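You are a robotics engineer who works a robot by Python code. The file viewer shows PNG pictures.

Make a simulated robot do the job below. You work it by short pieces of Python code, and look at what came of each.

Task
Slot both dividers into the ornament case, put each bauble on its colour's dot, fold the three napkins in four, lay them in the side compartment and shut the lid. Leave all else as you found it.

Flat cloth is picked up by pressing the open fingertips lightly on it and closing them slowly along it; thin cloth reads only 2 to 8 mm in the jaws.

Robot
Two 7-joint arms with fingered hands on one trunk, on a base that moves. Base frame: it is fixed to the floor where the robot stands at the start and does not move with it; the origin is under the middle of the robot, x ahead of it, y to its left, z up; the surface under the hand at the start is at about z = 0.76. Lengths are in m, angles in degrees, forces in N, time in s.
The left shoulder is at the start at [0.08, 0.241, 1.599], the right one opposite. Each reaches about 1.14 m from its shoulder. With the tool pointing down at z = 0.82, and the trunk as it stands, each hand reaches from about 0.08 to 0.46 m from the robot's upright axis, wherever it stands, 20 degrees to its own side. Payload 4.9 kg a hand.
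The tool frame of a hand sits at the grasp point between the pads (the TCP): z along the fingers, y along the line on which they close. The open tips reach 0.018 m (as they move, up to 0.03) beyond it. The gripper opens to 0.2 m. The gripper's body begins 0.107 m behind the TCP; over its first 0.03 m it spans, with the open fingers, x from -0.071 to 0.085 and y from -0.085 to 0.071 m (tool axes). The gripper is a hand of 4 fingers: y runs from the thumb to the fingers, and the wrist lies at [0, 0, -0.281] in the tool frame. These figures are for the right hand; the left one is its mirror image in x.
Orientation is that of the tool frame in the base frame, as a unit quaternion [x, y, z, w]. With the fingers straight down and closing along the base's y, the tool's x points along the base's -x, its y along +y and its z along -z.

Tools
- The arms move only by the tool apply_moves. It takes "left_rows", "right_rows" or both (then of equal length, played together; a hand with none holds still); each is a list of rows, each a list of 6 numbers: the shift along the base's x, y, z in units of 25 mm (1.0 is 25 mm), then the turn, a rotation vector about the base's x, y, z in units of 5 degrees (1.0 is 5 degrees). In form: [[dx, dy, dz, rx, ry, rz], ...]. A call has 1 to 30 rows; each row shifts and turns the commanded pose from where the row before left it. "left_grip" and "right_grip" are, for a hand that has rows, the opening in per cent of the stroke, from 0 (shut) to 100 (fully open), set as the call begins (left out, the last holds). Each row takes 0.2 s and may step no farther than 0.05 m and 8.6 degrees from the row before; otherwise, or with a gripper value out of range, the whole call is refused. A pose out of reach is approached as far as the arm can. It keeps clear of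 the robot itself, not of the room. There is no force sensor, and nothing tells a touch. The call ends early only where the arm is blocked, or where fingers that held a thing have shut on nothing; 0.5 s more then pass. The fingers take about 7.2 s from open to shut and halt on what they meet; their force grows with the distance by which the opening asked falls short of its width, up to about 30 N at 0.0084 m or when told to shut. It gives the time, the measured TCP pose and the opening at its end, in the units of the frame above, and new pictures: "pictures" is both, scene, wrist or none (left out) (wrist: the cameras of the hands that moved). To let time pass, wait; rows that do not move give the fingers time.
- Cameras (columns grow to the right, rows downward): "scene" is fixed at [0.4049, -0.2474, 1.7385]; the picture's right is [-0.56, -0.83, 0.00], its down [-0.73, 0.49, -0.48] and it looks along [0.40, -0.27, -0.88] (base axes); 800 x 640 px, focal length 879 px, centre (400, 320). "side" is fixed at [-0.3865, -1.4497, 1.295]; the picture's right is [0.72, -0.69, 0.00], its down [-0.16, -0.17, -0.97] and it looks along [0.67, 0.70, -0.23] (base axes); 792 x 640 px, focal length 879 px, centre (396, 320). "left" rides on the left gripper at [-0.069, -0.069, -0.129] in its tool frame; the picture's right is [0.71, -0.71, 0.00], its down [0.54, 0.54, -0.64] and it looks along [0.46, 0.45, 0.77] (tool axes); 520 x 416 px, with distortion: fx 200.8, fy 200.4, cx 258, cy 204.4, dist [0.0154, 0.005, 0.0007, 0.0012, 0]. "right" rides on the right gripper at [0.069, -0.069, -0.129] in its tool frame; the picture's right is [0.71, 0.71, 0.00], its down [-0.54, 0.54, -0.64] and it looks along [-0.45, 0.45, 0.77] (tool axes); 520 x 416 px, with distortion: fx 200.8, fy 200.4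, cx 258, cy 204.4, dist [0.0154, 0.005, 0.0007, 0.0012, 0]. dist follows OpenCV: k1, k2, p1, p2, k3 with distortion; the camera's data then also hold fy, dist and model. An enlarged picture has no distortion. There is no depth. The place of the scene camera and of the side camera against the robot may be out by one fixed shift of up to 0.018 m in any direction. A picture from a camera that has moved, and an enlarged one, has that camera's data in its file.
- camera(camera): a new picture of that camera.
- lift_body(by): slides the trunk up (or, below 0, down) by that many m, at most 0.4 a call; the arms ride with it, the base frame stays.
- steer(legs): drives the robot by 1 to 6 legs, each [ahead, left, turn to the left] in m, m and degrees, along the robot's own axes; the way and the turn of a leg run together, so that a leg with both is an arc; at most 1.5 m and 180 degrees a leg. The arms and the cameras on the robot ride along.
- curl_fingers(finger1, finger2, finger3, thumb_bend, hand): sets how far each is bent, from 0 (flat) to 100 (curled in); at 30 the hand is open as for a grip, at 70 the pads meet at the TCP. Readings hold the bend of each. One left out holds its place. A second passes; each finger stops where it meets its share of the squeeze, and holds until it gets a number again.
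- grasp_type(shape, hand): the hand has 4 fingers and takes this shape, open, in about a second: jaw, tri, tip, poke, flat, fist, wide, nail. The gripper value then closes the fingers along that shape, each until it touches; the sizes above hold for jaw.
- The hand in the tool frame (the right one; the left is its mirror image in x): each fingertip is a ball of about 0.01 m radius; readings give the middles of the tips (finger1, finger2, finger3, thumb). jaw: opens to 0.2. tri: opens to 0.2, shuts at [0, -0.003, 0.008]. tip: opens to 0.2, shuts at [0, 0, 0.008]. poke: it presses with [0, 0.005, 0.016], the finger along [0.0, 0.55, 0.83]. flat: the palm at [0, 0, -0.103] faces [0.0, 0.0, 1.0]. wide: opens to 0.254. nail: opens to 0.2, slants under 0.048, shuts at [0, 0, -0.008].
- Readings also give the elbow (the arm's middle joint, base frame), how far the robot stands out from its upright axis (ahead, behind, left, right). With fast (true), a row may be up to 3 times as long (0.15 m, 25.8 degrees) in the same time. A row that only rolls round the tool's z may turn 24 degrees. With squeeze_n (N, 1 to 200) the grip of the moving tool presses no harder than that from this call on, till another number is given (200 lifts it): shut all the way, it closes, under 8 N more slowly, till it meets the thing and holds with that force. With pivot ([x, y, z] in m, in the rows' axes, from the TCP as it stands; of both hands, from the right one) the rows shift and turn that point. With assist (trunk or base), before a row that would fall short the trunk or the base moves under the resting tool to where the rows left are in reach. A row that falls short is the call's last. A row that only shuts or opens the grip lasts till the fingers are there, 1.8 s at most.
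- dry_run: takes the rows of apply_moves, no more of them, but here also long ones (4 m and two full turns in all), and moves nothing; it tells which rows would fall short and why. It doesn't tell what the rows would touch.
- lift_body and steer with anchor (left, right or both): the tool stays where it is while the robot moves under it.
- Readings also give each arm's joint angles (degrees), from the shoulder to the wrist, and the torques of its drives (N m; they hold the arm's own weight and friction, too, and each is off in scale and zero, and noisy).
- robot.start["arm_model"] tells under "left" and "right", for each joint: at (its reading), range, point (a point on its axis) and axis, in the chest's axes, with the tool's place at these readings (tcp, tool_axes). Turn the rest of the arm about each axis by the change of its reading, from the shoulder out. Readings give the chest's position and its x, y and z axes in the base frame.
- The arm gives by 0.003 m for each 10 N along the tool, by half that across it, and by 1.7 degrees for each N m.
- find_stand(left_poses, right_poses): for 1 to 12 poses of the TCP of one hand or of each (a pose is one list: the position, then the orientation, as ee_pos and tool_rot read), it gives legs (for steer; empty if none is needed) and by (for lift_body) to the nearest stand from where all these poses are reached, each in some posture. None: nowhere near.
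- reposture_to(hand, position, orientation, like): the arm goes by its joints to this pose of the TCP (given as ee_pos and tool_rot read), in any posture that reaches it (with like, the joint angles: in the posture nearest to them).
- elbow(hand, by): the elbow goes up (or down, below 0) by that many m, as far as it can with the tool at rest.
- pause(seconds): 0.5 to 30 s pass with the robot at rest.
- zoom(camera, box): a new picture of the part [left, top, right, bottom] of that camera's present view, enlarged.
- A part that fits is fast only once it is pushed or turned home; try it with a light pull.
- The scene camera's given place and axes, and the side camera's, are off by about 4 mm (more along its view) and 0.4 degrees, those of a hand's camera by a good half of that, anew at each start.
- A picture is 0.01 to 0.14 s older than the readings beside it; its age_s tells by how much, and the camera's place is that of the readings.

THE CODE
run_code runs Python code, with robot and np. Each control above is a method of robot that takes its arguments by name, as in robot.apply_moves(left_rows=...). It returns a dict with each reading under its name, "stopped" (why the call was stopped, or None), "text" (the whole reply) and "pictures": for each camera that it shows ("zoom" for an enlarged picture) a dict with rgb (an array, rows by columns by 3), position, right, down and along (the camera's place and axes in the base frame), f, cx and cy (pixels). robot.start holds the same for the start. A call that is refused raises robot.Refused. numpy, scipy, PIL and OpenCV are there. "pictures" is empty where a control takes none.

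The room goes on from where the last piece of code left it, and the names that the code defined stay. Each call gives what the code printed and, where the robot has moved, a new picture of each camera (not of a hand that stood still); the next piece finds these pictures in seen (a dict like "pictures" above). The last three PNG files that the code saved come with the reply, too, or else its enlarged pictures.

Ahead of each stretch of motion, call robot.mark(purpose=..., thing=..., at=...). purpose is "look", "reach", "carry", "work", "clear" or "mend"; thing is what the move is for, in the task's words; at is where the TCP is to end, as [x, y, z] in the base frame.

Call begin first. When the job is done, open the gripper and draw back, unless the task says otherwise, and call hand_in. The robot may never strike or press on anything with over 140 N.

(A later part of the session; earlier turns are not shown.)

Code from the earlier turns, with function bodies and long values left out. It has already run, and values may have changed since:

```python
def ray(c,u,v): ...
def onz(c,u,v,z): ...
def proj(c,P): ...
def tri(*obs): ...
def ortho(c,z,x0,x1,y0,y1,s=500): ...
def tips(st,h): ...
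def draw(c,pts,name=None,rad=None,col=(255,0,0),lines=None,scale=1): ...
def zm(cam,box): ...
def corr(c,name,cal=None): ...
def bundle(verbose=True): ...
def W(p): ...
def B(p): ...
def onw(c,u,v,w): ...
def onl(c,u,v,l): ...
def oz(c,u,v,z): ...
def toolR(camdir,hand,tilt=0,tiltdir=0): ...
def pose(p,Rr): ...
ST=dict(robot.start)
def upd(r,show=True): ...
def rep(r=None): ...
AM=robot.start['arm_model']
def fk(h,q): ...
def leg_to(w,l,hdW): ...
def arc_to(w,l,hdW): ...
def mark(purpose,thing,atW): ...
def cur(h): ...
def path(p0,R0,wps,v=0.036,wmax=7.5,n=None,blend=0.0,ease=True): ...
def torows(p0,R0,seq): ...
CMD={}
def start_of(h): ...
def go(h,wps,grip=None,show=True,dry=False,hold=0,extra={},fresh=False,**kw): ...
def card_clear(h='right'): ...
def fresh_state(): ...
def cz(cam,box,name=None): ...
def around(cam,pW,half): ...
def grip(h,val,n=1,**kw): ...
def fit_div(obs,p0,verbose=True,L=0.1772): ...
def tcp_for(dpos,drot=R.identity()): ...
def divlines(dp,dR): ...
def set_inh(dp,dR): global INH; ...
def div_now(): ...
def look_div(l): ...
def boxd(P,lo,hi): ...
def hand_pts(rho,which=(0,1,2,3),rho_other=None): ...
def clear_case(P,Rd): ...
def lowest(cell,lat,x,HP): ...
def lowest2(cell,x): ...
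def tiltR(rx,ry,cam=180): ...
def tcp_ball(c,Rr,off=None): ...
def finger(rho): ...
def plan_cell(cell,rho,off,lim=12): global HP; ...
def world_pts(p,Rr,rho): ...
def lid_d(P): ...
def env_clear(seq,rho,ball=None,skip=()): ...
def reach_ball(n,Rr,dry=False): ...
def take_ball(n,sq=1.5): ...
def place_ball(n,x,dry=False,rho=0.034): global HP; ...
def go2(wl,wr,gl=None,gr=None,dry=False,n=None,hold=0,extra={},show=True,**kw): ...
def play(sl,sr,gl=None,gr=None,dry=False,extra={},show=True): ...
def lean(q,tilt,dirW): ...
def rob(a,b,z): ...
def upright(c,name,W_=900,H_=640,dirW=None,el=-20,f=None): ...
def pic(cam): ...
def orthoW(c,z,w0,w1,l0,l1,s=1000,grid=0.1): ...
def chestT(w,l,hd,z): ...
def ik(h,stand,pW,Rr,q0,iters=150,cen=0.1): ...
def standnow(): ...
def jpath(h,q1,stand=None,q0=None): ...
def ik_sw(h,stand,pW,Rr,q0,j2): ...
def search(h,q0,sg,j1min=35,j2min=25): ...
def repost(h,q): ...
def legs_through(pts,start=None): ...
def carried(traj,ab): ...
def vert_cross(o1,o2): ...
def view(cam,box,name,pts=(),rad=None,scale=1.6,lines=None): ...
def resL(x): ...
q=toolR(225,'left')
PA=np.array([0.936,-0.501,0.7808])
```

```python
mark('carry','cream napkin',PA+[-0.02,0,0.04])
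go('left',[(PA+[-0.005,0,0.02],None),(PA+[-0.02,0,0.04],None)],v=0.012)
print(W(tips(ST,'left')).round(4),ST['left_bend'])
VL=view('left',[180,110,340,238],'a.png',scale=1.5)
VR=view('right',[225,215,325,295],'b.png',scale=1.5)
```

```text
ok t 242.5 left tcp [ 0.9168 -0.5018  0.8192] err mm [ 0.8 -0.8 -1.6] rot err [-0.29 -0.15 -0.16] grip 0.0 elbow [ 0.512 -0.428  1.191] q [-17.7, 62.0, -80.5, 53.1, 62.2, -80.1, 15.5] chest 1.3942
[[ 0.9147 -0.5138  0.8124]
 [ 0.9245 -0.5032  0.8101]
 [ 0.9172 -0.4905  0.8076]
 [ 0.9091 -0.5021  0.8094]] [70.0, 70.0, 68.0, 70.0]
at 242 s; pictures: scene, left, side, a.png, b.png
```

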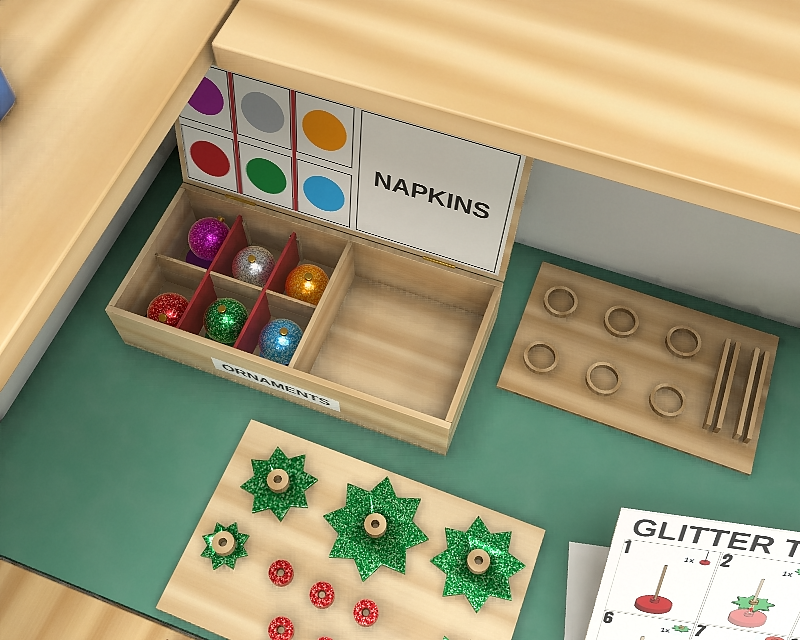

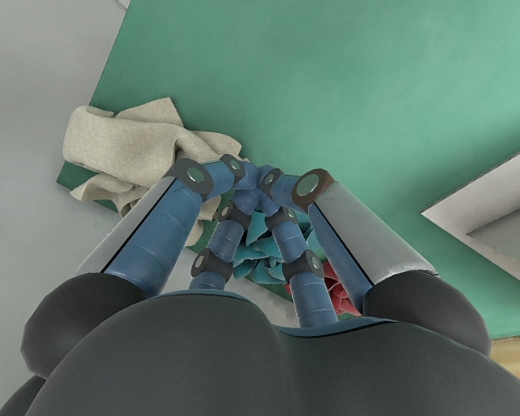

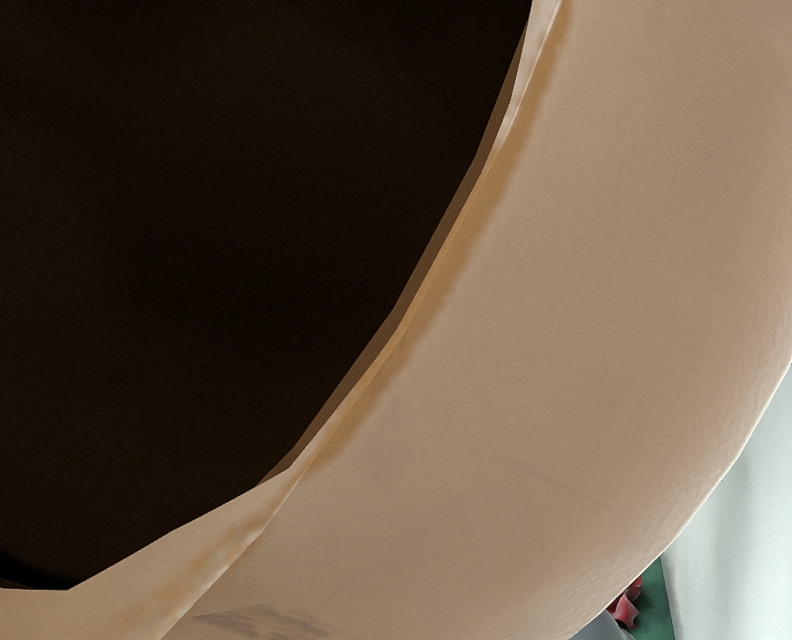

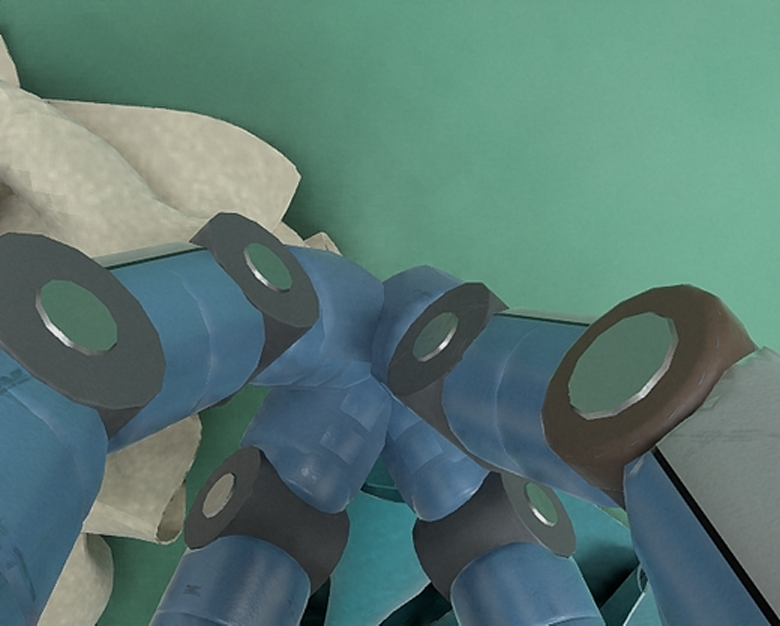

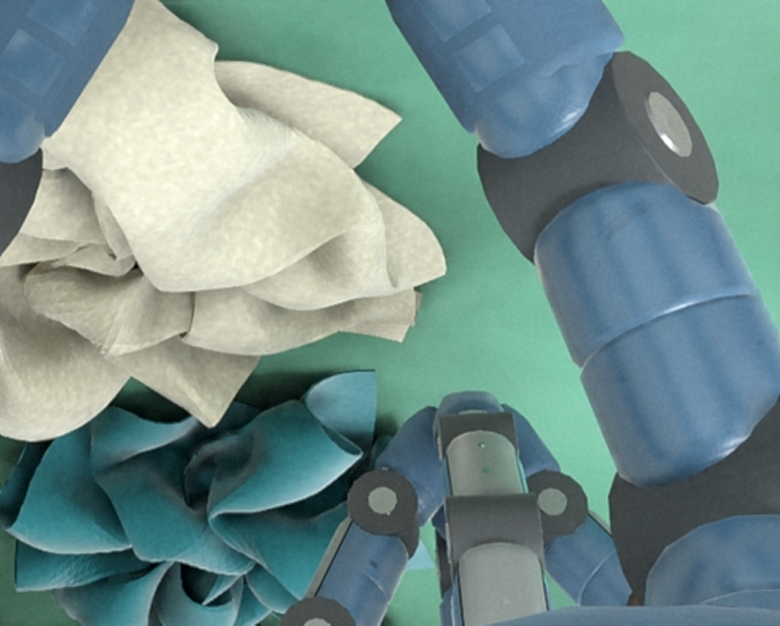

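```python
PD=np.array([0.978,-0.590,0.785])
q=toolR(225,'left')
wp=[((0.95,-0.545,0.835),q),(PD+[0,0,0.045],q),(PD,q)]
r=go('left',wp,dry=True,blend=0.5,v=0.02)
if 'every row' in r['text']:
    mark('mend','cream napkin',PD)
    go('left',wp,grip=26,blend=0.5,n=12)
    print(W(tips(ST,'left')).round(4),ST['left_bend'])
    VL=view('left',[180,110,340,238],'a.png',scale=1.5)
    VR=view('right',[200,200,300,280],'b.png',scale=1.5)
```

```text
9 left hand would fall short: row 8, 9 (row 8: the arm is stretched; short by 0.008 m and 0.0 degrees; the last pose is in reach with the trunk moved by -0.05 m; with assist the robot looks for a place from which the rows are in reach)
left fingertips at the last pose, as now bent (base frame): [[0.066, -1.146, 0.777], [0.08, -1.147, 0.775], [0.086, -1.134, 0.773], [0.072, -1.134, 0.774]]
at 242 s; pictures: scene, side
```

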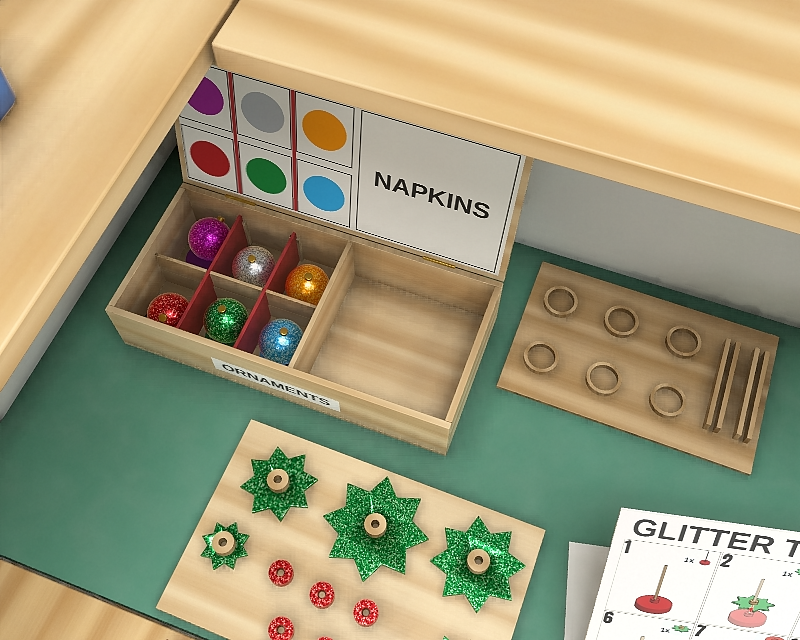

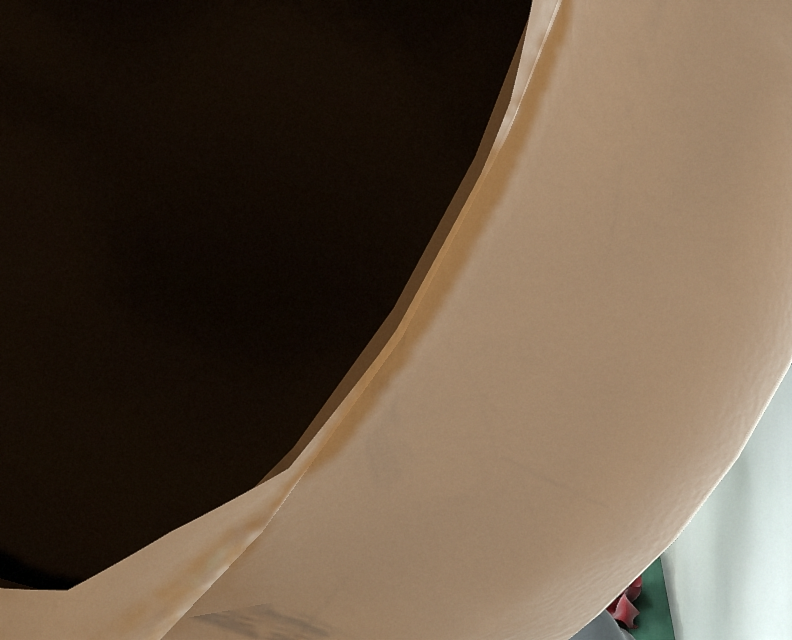

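```python
PD=np.array([0.977,-0.590,0.787])
q=lean(toolR(225,'left'),6,0)
wp=[((0.95,-0.545,0.835),q),(PD+[-0.003,0,0.045],q),(PD,q)]
r=go('left',wp,dry=True,blend=0.5,v=0.02)
if 'every row' in r['text']:
    mark('mend','cream napkin',PD)
    go('left',wp,grip=26,blend=0.5,n=12)
    print(W(tips(ST,'left')).round(4),ST['left_bend'])
    VL=view('left',[180,110,340,238],'a.png',scale=1.5)
    VR=view('right',[200,200,300,280],'b.png',scale=1.5)
```

```text
9 every row is in reach
left fingertips at the last pose, as now bent (base frame): [[0.065, -1.145, 0.779], [0.08, -1.147, 0.778], [0.086, -1.134, 0.775], [0.072, -1.134, 0.775]]
ok t 245.7 left tcp [ 0.9784 -0.5909  0.7857] err mm [ 1.4 -0.9 -1.3] rot err [-0.36 -0.13 -0.14] grip 0.053 elbow [ 0.553 -0.518  1.189] q [-32.1, 61.6, -76.9, 38.6, 60.6, -69.5, 16.0] chest 1.3938
[[ 0.979  -0.6268  0.7774]
 [ 1.015  -0.5912  0.781 ]
 [ 0.9796 -0.5548  0.7776]
 [ 0.9438 -0.5911  0.7745]] [60.0, 60.0, 59.0, 59.0]
at 246 s; pictures: scene, left, side, a.png, b.png
```

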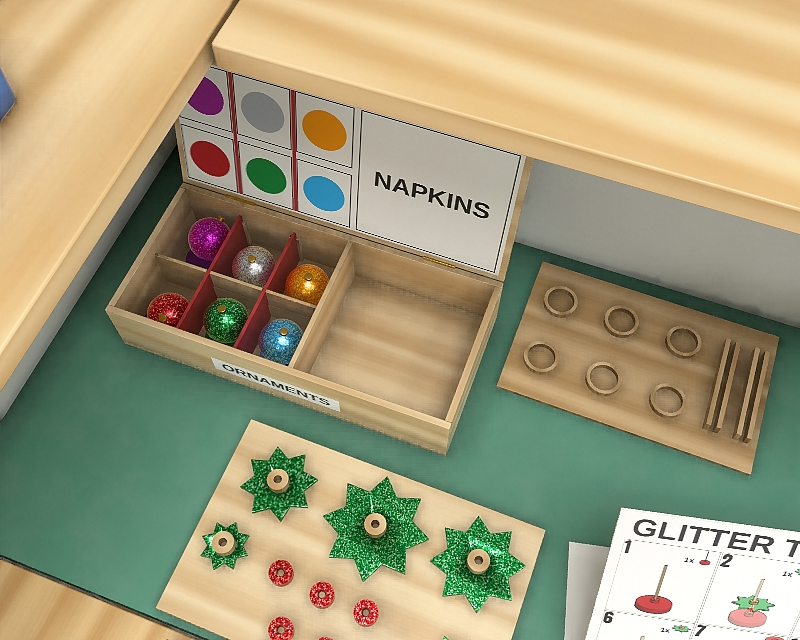

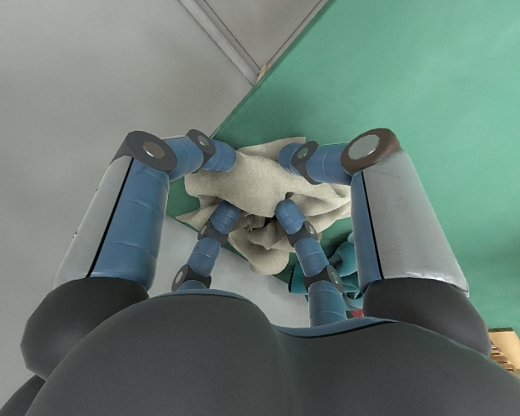

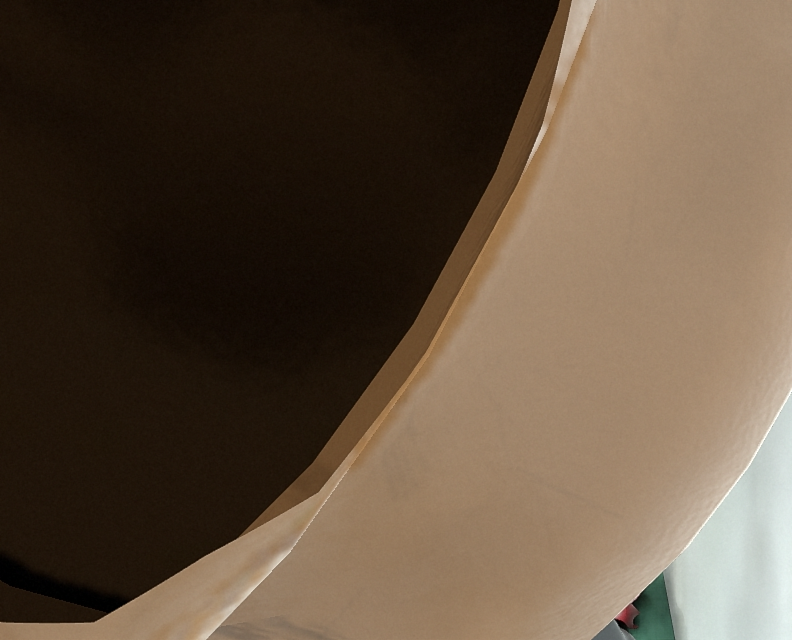

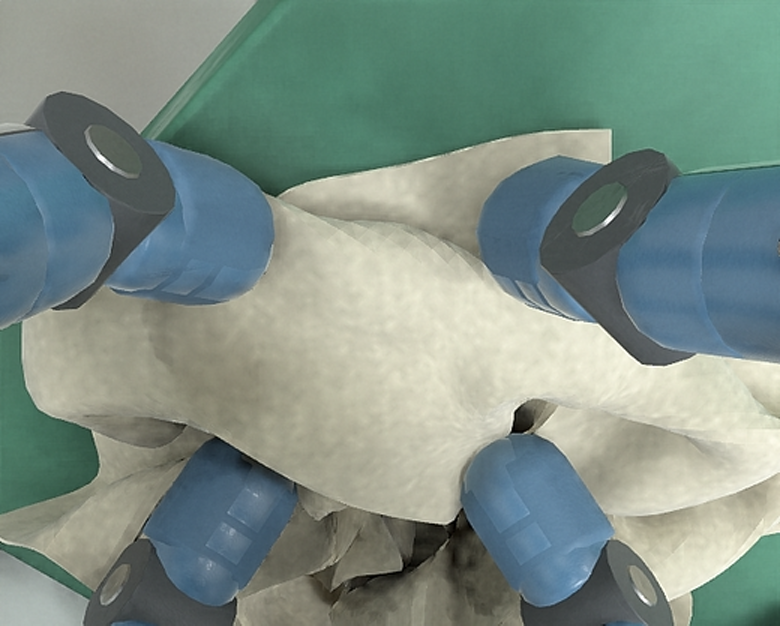

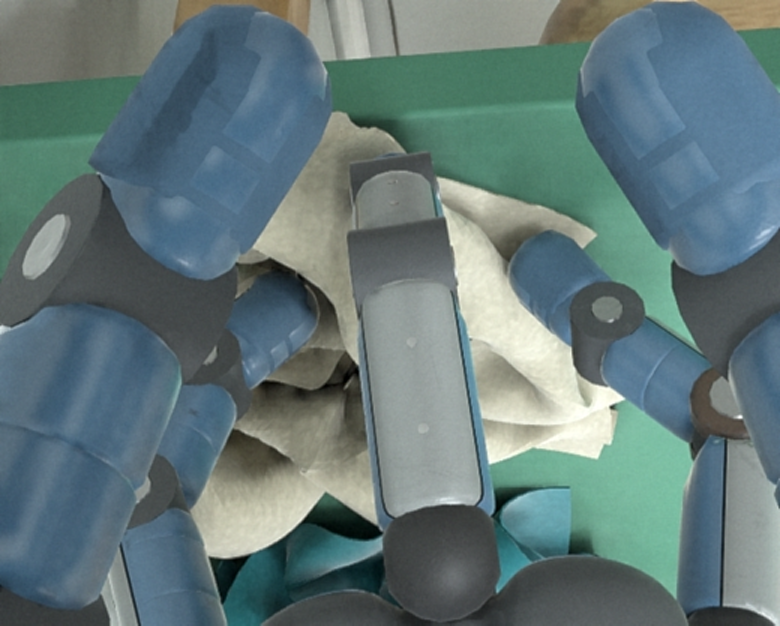

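```python
grip('left',0,n=10)
VL=view('left',[180,110,340,238],'a.png',scale=1.5)
VR=view('right',[200,200,300,280],'b.png',scale=1.5)
```

```text
None t 249.9 tcp [ 0.9783 -0.5906  0.7879] grip 0.0005 [69.0, 68.0, 68.0, 70.0] [[-0.0118, 0.0011, 0.0093], [-0.0001, 0.0141, 0.0097], [0.0129, 0.0009, 0.0106], [-0.0003, -0.0124, 0.0097]]
at 250 s; pictures: scene, left, side, a.png, b.png
```

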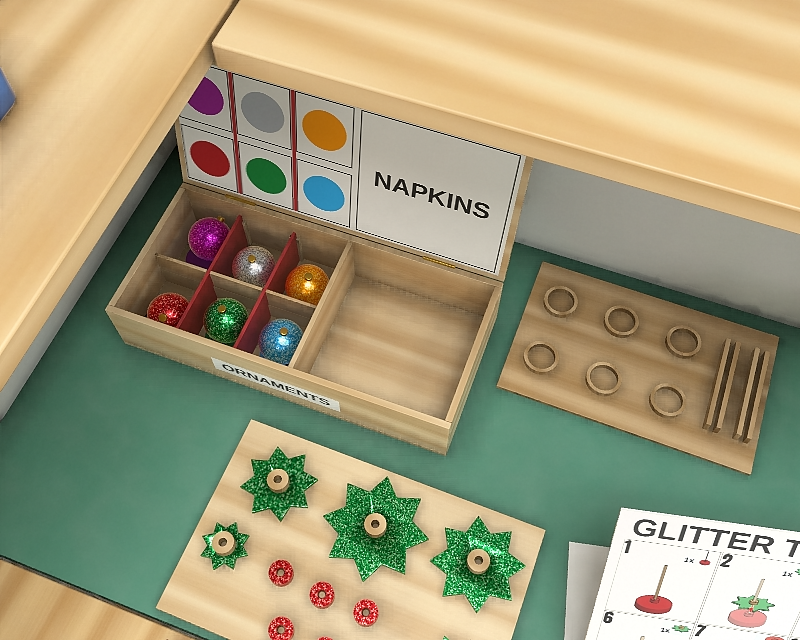

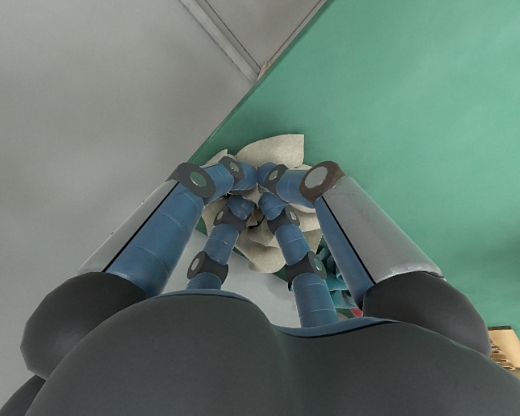

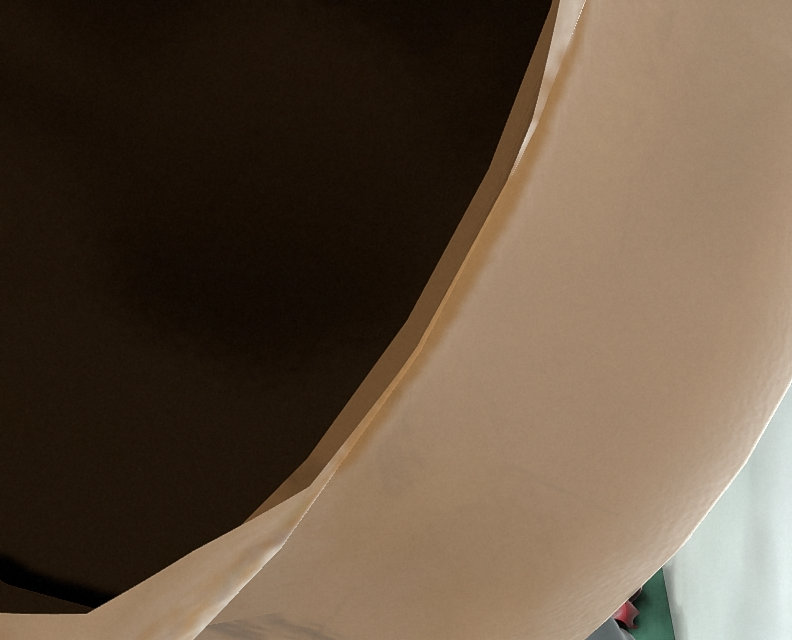

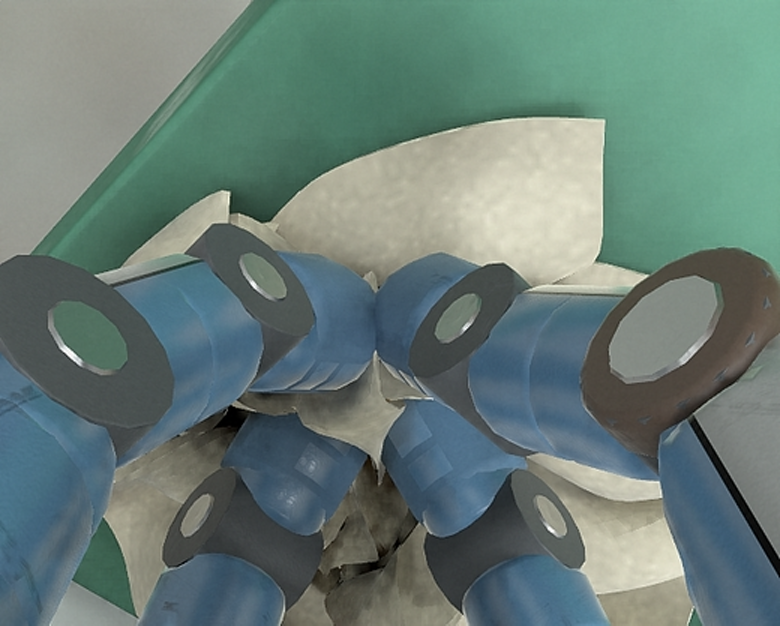

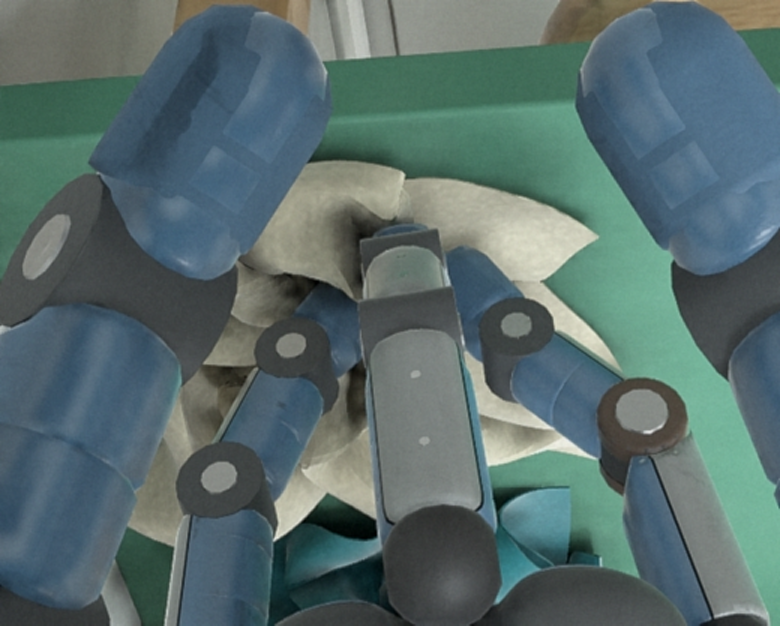

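```python
print(AM['left']['range'],AM['right']['range'])
st=standnow();print(st)
for h in('left','right'):
    c,Rc=chestT(*st);P,t,_=fk(h,ST[h+'_joint angles']);print(h,(c+P@Rc.T).round(3))
```

```text
[[-107.0, 107.0], [-66.0, 124.0], [-147.0, 147.0], [2.0, 147.0], [-164.0, 164.0], [-115.0, 115.0], [-172.0, 172.0]] [[-107.0, 107.0], [-66.0, 124.0], [-147.0, 147.0], [2.0, 147.0], [-164.0, 164.0], [-115.0, 115.0], [-172.0, 172.0]]
(np.float64(0.32804828467470054), np.float64(-0.8379063270569013), np.float64(55.13732866225195), 1.3938)
left [[ 0.174 -0.634  1.504]
 [ 0.175 -0.634  1.393]
 [ 0.283 -0.587  1.33 ]
 [ 0.557 -0.513  1.191]
 [ 0.686 -0.513  1.14 ]
 [ 0.948 -0.588  1.073]
 [ 0.956 -0.588  1.003]]
right [[ 0.57  -0.91   1.505]
 [ 0.57  -0.91   1.395]
 [ 0.661 -1.007  1.385]
 [ 0.901 -1.209  1.343]
 [ 0.942 -1.087  1.293]
 [ 0.949 -0.817  1.217]
 [ 0.949 -0.817  1.147]]
at 250 s; pictures: none, as the robot has not moved
```

```python
qL=lambda t:lean(toolR(225,'left'),t,5)
qR=lambda t,d=95:lean(toolR(d+180,'right'),t,d)
wl=[((0.965,-0.588,0.84),qL(8)),((0.92,-0.575,0.93),qL(22)),((0.83,-0.555,1.04),qL(40)),((0.77,-0.545,1.10),qL(50))]
wr=[((0.82,-0.80,0.95),qR(60))]
r=go2(wl,wr,dry=True,v=0.025,blend=1.0)
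if 'short' not in r['text']:
    mark('carry','cream napkin',wl[-1][0])
    go2(wl,wr,gr=30,v=0.025,blend=1.0)
    print(ST['left_fingertips'])
    cr=pic('right');upright(cr,'a.png',f=420)
```

```text
17 right hand would fall short: row 12, 13, 14, 15, 16, 17 (row 12: joint 1, 3 at its end (1 is at the shoulder); short by 0.009 m and 4.0 degrees; another posture of the arm reaches the last pose; with assist the robot looks for a place from which the rows are in reach)
left fingertips at the last pose, as now bent (base frame): [[-0.011, -0.957, 1.093], [0.004, -0.958, 1.103], [0.01, -0.943, 1.094], [-0.006, -0.943, 1.084]]
right fingertips at the last pose, as now bent (base frame): [[-0.206, -1.115, 0.924], [-0.187, -1.099, 0.967], [-0.156, -1.137, 0.966], [-0.174, -1.153, 0.924]]
at 250 s; pictures: scene, side
```

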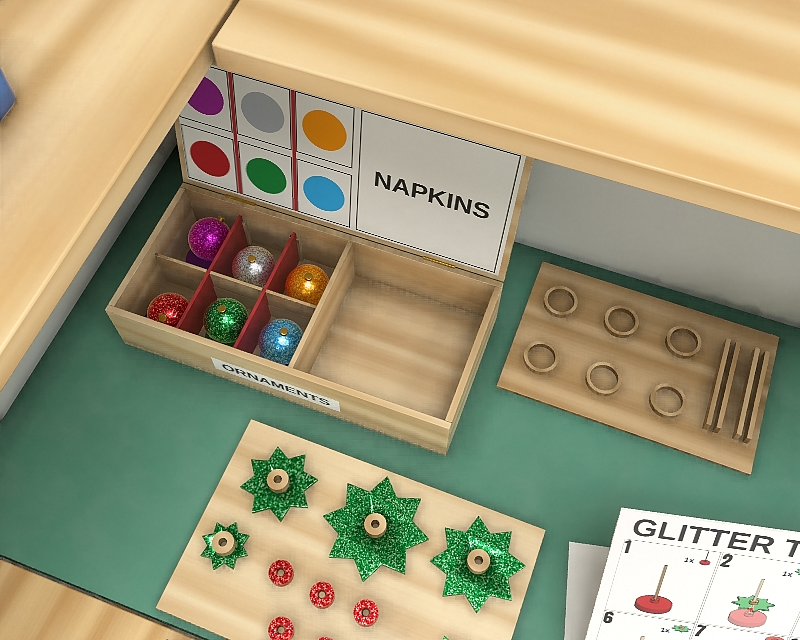

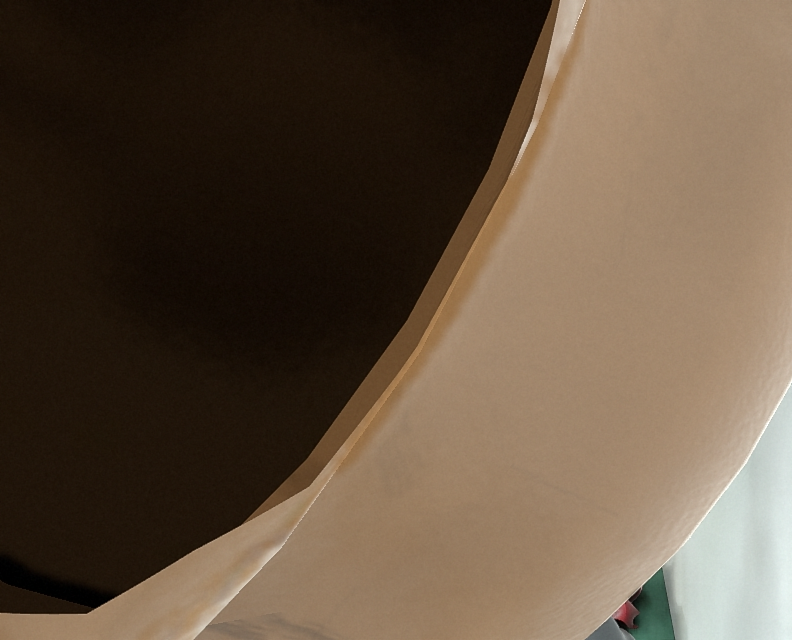

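```python
RG=np.array(AM['right']['range'],float)
def sols(h,stand,pW,Rr,q0=None,j2s=range(10,121,15),show=True):
    q0=np.array(ST[h+'_joint angles'],float) if q0 is None else q0
    c,Rc=chestT(*stand);out=[]
    for j2 in j2s:
        q,e=ik_sw(h,stand,pW,Rr,q0,j2)
        if e<0.1:
            P,_,_=fk(h,q);P=c+P@Rc.T;m=np.minimum(q-RG[:,0],RG[:,1]-q)
            if out and np.abs(out[-1][0]-q).max()<3: continue
            out.append((q,P[3],m.min()))
            if show: print('   ',q.round(0),'elbow',P[3].round(2),'margin',m.min().round(0),'j',m.argmin()+1)
    return out
st=standnow()
for nm,p,q in [('view',(0.82,-0.80,0.95),qR(60)),('view75',(0.88,-0.77,0.93),qR(55,105)),('take',(0.78,-0.56,0.87),qR(65)),('hold',(0.8,-0.55,1.2),qR(80,110)),('lay0',(0.88,-0.70,1.0),qR(45,110)),('lay1',(0.88,-0.45,0.92),qR(45,100)),('lay2',(0.88,-0.61,0.79),qR(20,100))]:
    print(nm);sols('right',st,p,q)
```

```text
view
view75
take
    [ 107.   62. -144.  124.   19.   -6.  -29.] elbow [ 0.82 -1.19  1.16] margin 0.0 j 1
    [  95.   69. -147.  124.  -61.  -13.   57.] elbow [ 0.9  -1.15  1.21] margin 0.0 j 3
hold
    [ 107.   75. -109.  140.  128.  -21. -109.] elbow [ 0.87 -1.22  1.27] margin 0.0 j 1
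    [ 103.   85. -114.  141.  160.  -14. -139.] elbow [ 0.9  -1.21  1.34] margin 4.0 j 5
    [ 103.   86. -114.  141.  164.  -14. -143.] elbow [ 0.9  -1.21  1.35] margin 0.0 j 5
lay0
    [ 107.   93. -124.  132.  111.  -27. -103.] elbow [ 0.87 -1.24  1.4 ] margin 0.0 j 1
    [ 102.  100. -129.  132.  123.  -20. -113.] elbow [ 0.9  -1.21  1.45] margin 5.0 j 1
    [  94.  109. -137.  132.  164.  -12. -150.] elbow [ 0.92 -1.16  1.51] margin 0.0 j 5
lay1
    [ 95.  10. -84. 118.  45. -87. -88.] elbow [ 0.66 -0.93  0.96] margin 12.0 j 1
    [ 96.  25. -95. 118.  51. -75. -77.] elbow [ 0.74 -1.    0.99] margin 11.0 j 1
    [  92.   40. -102.  118.   56.  -62.  -66.] elbow [ 0.82 -1.04  1.05] margin 15.0 j 1
    [  86.   55. -109.  118.   58.  -48.  -55.] elbow [ 0.9  -1.06  1.13] margin 21.0 j 1
    [  79.   70. -117.  118.   57.  -33.  -41.] elbow [ 0.96 -1.04  1.23] margin 28.0 j 1
    [  70.   85. -127.  118.   40.  -18.  -12.] elbow [ 1.01 -0.99  1.33] margin 20.0 j 3
    [  55.  100. -142.  118.  -29.  -15.   71.] elbow [ 1.02 -0.88  1.44] margin 5.0 j 3
    [  50.  104. -147.  118.  -43.  -19.   89.] elbow [ 1.01 -0.85  1.47] margin 0.0 j 3
lay2
    [ 107.   39. -116.  118.   44.  -79.  -70.] elbow [ 0.77 -1.1   1.04] margin 0.0 j 1
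    [  96.   55. -120.  118.   49.  -65.  -57.] elbow [ 0.86 -1.11  1.12] margin 11.0 j 1
    [  84.   70. -128.  118.   52.  -50.  -42.] elbow [ 0.95 -1.08  1.22] margin 19.0 j 3
    [  70.   85. -139.  118.   47.  -33.  -20.] elbow [ 1.01 -1.    1.33] margin 8.0 j 3
    [  60.   93. -147.  118.   35.  -24.    1.] elbow [ 1.02 -0.92  1.38] margin 0.0 j 3
at 250 s; pictures: none, as the robot has not moved
```

```python
import time
def QL(t,d,roll=180): return lean(toolR(d+roll,'left'),t,d)
def QR(t,d,roll=180): return lean(toolR(d+roll,'right'),t,d)
KR=[('view',(0.78,-0.74,0.93),QR(60,80)),('take',(0.76,-0.55,0.87),QR(65,80)),('hold',(0.76,-0.55,1.2),QR(80,90)),('lay0',(0.88,-0.68,1.0),QR(45,95)),('lay1',(0.88,-0.45,0.92),QR(45,90)),('lay2',(0.88,-0.61,0.79),QR(20,90)),('f2a',(0.85,-0.54,0.78),QR(0,90)),('blue',(0.98,-0.42,0.79),QR(10,60)),('over',(0.68,-0.635,0.77),QR(80,80))]
KL=[('view',(0.58,-0.60,0.95),QL(60,20)),('take',(0.75,-0.55,0.90),QL(65,20)),('hold',(0.76,-0.55,1.15),QL(60,10)),('lay0',(0.58,-0.68,1.0),QL(45,50)),('lay1',(0.58,-0.45,0.92),QL(45,60)),('lay2',(0.58,-0.61,0.79),QL(20,60)),('f2a',(0.61,-0.54,0.78),QL(0,45))]
q0s={'right':np.array([50,55,-90,100,50,-55,-40.]),'left':np.array([30,55,-90,100,50,-55,-40.])}
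def evalstand(st,show=False):
    res=[]
    for h,K in(('right',KR),('left',KL)):
        for nm,p,q in K:
            qq,e,P=ik(h,st,p,q,q0s[h],iters=25,cen=0.3)
            m=np.minimum(qq-RG[:,0],RG[:,1]-qq)[:6];sc=m.min()-e*30
            res.append((sc,h[0]+nm))
            if show: print(h,nm,qq.round(0),'e',round(e,2),'elbow',P[3].round(2),'m',m.min().round(0))
    return sorted(res)[:3]
t0=time.time();out=[]
for w,l in[(0.33,-0.86),(0.25,-0.86),(0.18,-0.86),(0.33,-0.97),(0.25,-0.97),(0.18,-0.97),(0.4,-1.03)]:
    for hd in(30,42,55):
        for z in(1.39,):
            r=evalstand((w,l,hd,z));out.append(((w,l,hd,z),r));print((w,l,hd,z),[(round(a),b) for a,b in r])
print(time.time()-t0)
```

```text
(0.33, -0.86, 30, 1.39) [(-212, 'rover'), (-184, 'lhold'), (-178, 'lview')]
(0.33, -0.86, 42, 1.39) [(-328, 'rover'), (-76, 'lview'), (-61, 'rhold')]
(0.33, -0.86, 55, 1.39) [(-451, 'rover'), (-199, 'rview'), (-153, 'rhold')]
(0.25, -0.86, 30, 1.39) [(-125, 'llay0'), (-53, 'rover'), (-9, 'lview')]
(0.25, -0.86, 42, 1.39) [(-190, 'rover'), (-18, 'llay0'), (4, 'rview')]
(0.25, -0.86, 55, 1.39) [(-305, 'rover'), (-88, 'rview'), (-9, 'rhold')]
(0.18, -0.86, 30, 1.39) [(-22, 'rblue'), (0, 'rover'), (5, 'llay1')]
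(0.18, -0.86, 42, 1.39) [(-126, 'rover'), (9, 'rview'), (9, 'llay2')]
(0.18, -0.86, 55, 1.39) [(-173, 'rover'), (-1, 'rlay0'), (0, 'rview')]
(0.33, -0.97, 30, 1.39) [(-218, 'lview'), (-101, 'llay0'), (-95, 'lhold')]
(0.33, -0.97, 42, 1.39) [(-125, 'rover'), (-83, 'lview'), (-35, 'llay0')]
(0.33, -0.97, 55, 1.39) [(-280, 'rover'), (-34, 'rview'), (-14, 'rhold')]
(0.25, -0.97, 30, 1.39) [(-101, 'rblue'), (-34, 'lview'), (-23, 'llay0')]
(0.25, -0.97, 42, 1.39) [(-3, 'rover'), (0, 'llay0'), (6, 'lview')]
(0.25, -0.97, 55, 1.39) [(-141, 'rover'), (1, 'rview'), (3, 'llay0')]
(0.18, -0.97, 30, 1.39) [(-200, 'rblue'), (7, 'lview'), (9, 'llay0')]
(0.18, -0.97, 42, 1.39) [(-82, 'rblue'), (7, 'rover'), (12, 'lview')]
(0.18, -0.97, 55, 1.39) [(-4, 'rover'), (1, 'rview'), (5, 'llay0')]
(0.4, -1.03, 30, 1.39) [(-244, 'llay0'), (-229, 'lview'), (-133, 'lhold')]
(0.4, -1.03, 42, 1.39) [(-189, 'llay0'), (-99, 'lview'), (-18, 'lhold')]
(0.4, -1.03, 55, 1.39) [(-150, 'rover'), (-115, 'llay0'), (-59, 'rview')]
14.354594230651855
at 250 s; pictures: none, as the robot has not moved
```

```python
KR=[k for k in KR if k[0]!='blue']
for w,l in[(0.2,-0.92),(0.13,-0.92),(0.2,-1.0),(0.13,-1.0)]:
    for hd in(36,44):
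        for z in(1.33,1.45):
            r=evalstand((w,l,hd,z));print((w,l,hd,z),[(round(a),b) for a,b in r])
evalstand((0.17,-0.96,41,1.39),True)
```

```text
(0.2, -0.92, 36, 1.33) [(1, 'lview'), (2, 'llay1'), (4, 'rover')]
(0.2, -0.92, 36, 1.45) [(-61, 'rover'), (2, 'llay0'), (4, 'lview')]
(0.2, -0.92, 44, 1.33) [(0, 'llay0'), (0, 'rover'), (4, 'lview')]
(0.2, -0.92, 44, 1.45) [(-7, 'rover'), (5, 'llay0'), (9, 'lview')]
(0.13, -0.92, 36, 1.33) [(0, 'rover'), (0, 'llay0'), (6, 'llay1')]
(0.13, -0.92, 36, 1.45) [(0, 'rover'), (15, 'lview'), (19, 'llay2')]
(0.13, -0.92, 44, 1.33) [(0, 'llay0'), (7, 'rover'), (10, 'llay2')]
(0.13, -0.92, 44, 1.45) [(7, 'rover'), (12, 'llay0'), (14, 'rview')]
(0.2, -1.0, 36, 1.33) [(2, 'lview'), (5, 'llay0'), (12, 'llay2')]
(0.2, -1.0, 36, 1.45) [(-14, 'rover'), (3, 'llay0'), (6, 'lview')]
(0.2, -1.0, 44, 1.33) [(0, 'rover'), (1, 'llay0'), (6, 'lview')]
(0.2, -1.0, 44, 1.45) [(7, 'llay0'), (8, 'rover'), (11, 'lview')]
(0.13, -1.0, 36, 1.33) [(2, 'llay0'), (9, 'lview'), (12, 'llay2')]
(0.13, -1.0, 36, 1.45) [(-43, 'rf2a'), (13, 'rover'), (16, 'lview')]
(0.13, -1.0, 44, 1.33) [(3, 'llay0'), (12, 'rover'), (14, 'llay1')]
(0.13, -1.0, 44, 1.45) [(18, 'llay0'), (18, 'rover'), (20, 'rview')]
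right view [  87.   71. -127.  122.   20.  -15.   -9.] e 0.02 elbow [ 0.7  -1.36  1.22] m 20.0
right take [  67.   50. -117.  104.    8.  -19.   -4.] e 0.0 elbow [ 0.7  -1.2   1.09] m 30.0
right hold [ 62.  30. -69. 124.  62. -52. -64.] e 0.0 elbow [ 0.62 -1.14  1.01] m 23.0
right lay0 [ 71.  45. -77. 106.  71. -72. -77.] e 0.01 elbow [ 0.69 -1.22  1.08] m 36.0
right lay1 [ 39.  50. -74.  79.  62. -52. -66.] e 0.01 elbow [ 0.73 -1.04  1.11] m 63.0
right lay2 [ 45.  38. -69.  81.  45. -77. -71.] e 0.02 elbow [ 0.68 -1.07  1.05] m 38.0
right f2a [ 22.  55. -77.  59.  54. -82. -58.] e 0.02 elbow [ 0.72 -0.93  1.14] m 33.0
right over [  94.   36. -138.   94.   28.   13.  -48.] e 0.01 elbow [ 0.55 -1.27  1.01] m 9.0
left view [  62.   47. -130.  134.  -20.  -72.   24.] e 0.0 elbow [ 0.04 -0.42  1.07] m 13.0
left take [  52.   21. -100.  106.  -18.  -48.   -2.] e 0.0 elbow [ 0.1  -0.57  0.97] m 41.0
left hold [ 34.  50. -79. 124.  18. -74.  -3.] e 0.02 elbow [ 0.2  -0.4   1.11] m 23.0
left lay0 [ 47. -23. -92. 130. -53. -88. -17.] e 0.01 elbow [ 0.11 -0.9   0.98] m 17.0
left lay1 [ 55.   3. -84. 120. -29. -88.  -4.] e 0.03 elbow [ 0.11 -0.69  0.94] m 27.0
left lay2 [  36.   33.  -99.  108.   13. -100.   42.] e 0.01 elbow [ 0.17 -0.5   1.01] m 15.0
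left f2a [ 31.  42. -86.  92.  42. -94.  16.] e 0.0 elbow [ 0.2  -0.45  1.06] m 21.0
at 250 s; pictures: none, as the robot has not moved
```

```python
r=go('left',wl,dry=True,v=0.025,blend=1.0)
if 'short' not in r['text']:
    mark('carry','cream napkin',wl[-1][0])
    go('left',wl,v=0.025,blend=1.0)
    print(ST['left_fingertips'])
    cr=pic('right');upright(cr,'a.png',f=420,dirW=120,el=-25)
```

```text
17 every row is in reach
left fingertips at the last pose, as now bent (base frame): [[-0.011, -0.957, 1.093], [0.004, -0.958, 1.103], [0.01, -0.943, 1.094], [-0.006, -0.943, 1.084]]
ok t 253.8 left tcp [ 0.7699 -0.5459  1.0993] err mm [-0.1 -0.9 -0.7] rot err [-0.02 -0.08  0.1 ] grip 0.0005 elbow [ 0.285 -0.271  1.16 ] q [23.7, 58.7, -93.6, 135.7, 23.2, -80.4, 49.4] chest 1.3938
[[-0.0118, 0.0001, 0.009], [-0.0007, 0.013, 0.0088], [0.0124, 0.0007, 0.0088], [-0.0003, -0.0124, 0.0097]]
at 254 s; pictures: scene, left, side, a.png
```

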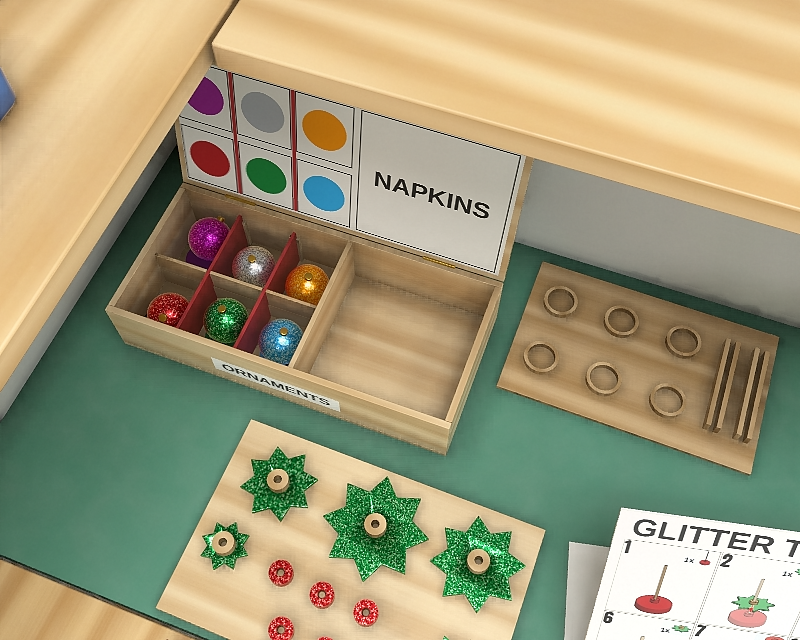

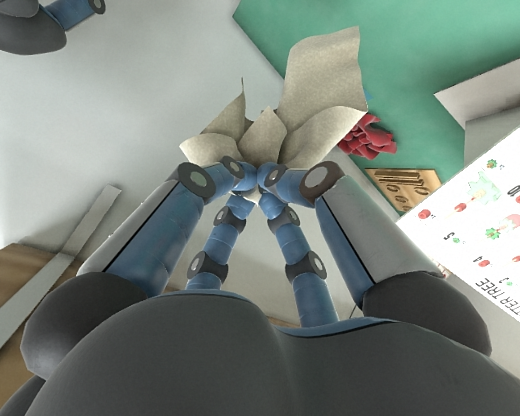

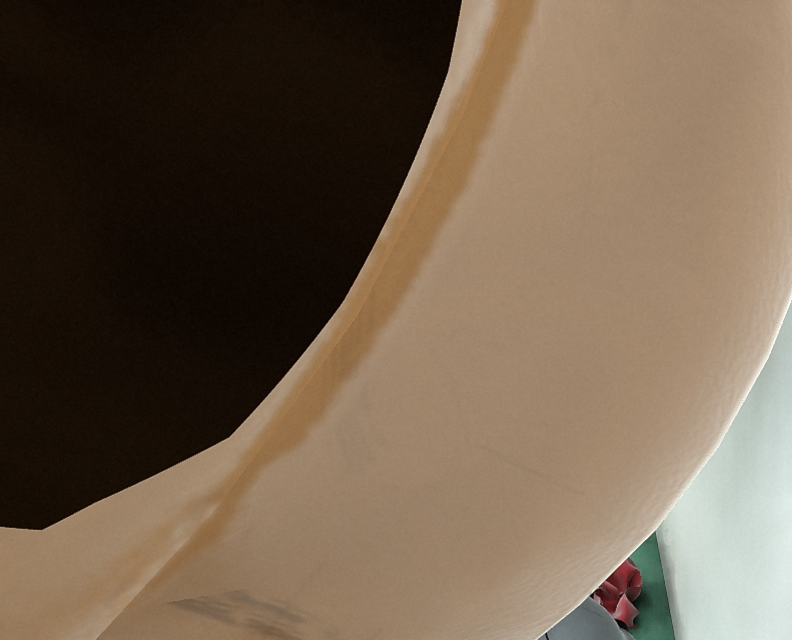

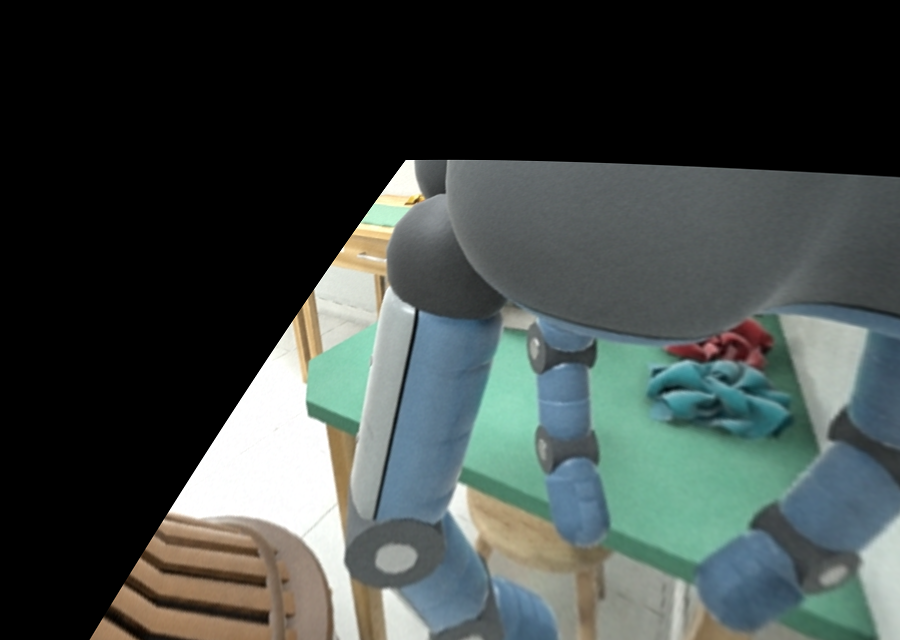

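```python
FOLD=(0.14,-0.96,44)
legs,traj=legs_through([FOLD]);print(legs)
mark('reach','cream napkin',(0.80,-0.78,0.95))
r=upd(robot.steer(legs=legs,anchor='both'),False);CMD.clear();print(r['stopped']);rep()
```

```text
[[-0.21523054721545642, 0.06405791911245015, -11.137328662251953]]
None
t 259.9 base W [ 0.134 -0.964] hd 43.7 chest z 1.3934
left tcp [ 0.7694 -0.548   1.0997] grip 0.0005 elbow [ 0.196 -0.367  1.201] q [26.9, 64.0, -84.3, 110.2, 33.6, -65.2, 38.5]
right tcp [ 0.9482 -0.8216  0.9298] grip 0.0503 elbow [ 0.787 -1.196  1.316] q [64.1, 81.2, -103.5, 91.0, 80.7, -76.5, -56.9]
at 260 s; pictures: scene, side
```

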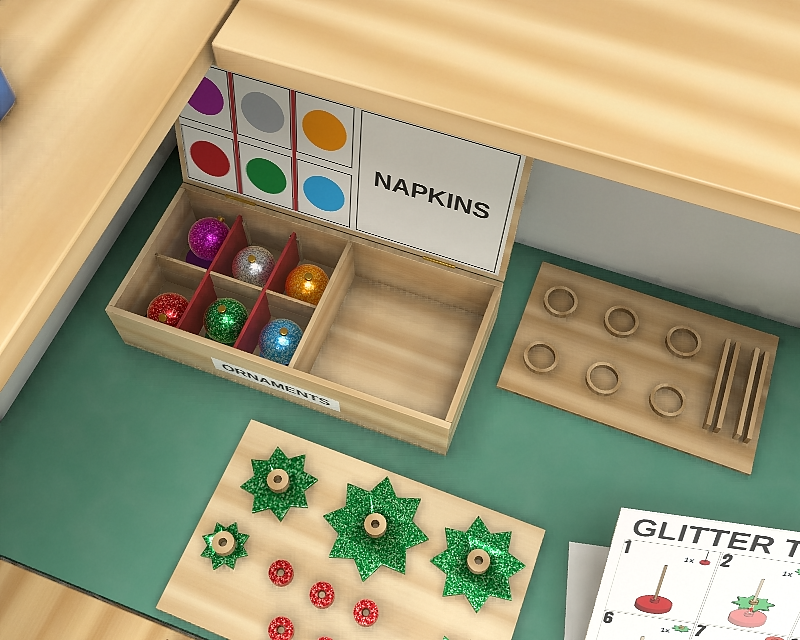

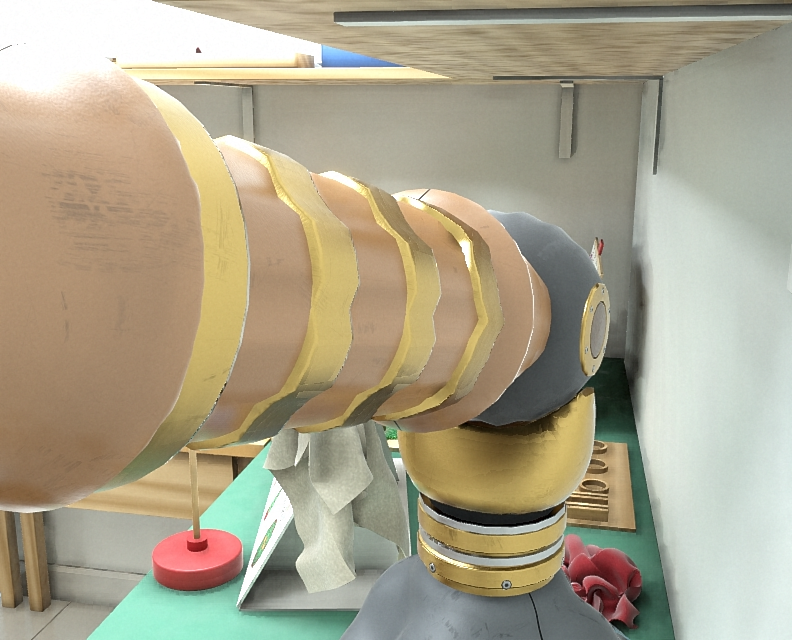

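```python
wr=[((0.79,-0.74,0.91),QR(65,85))]
r=go('right',wr,dry=True)
if 'short' not in r['text']:
    mark('reach','cream napkin',wr[-1][0])
    go('right',wr,grip=30)
    cr=pic('right');UR=upright(cr,'a.png',f=480,dirW=88,el=5,W_=800,H_=800)
    VS=view('side',[150,250,550,640],'b.png',scale=1.1)
    VL=view('left',[160,10,400,202],'c.png',scale=1.6)
```

```text
10 every row is in reach
right fingertips at the last pose, as now bent (base frame): [[-0.169, -1.051, 0.885], [-0.151, -1.041, 0.929], [-0.127, -1.083, 0.929], [-0.144, -1.094, 0.885]]
ok t 264.5 right tcp [ 0.7894 -0.7398  0.9103] err mm [-0.6  0.2  0.3] rot err [-0.29  0.19 -0.1 ] grip 0.06 elbow [ 0.579 -1.357  1.116] q [101.3, 54.0, -118.2, 112.2, 87.8, -24.3, -92.0] chest 1.3943
at 267 s; pictures: scene, right, side, a.png, b.png, c.png
```

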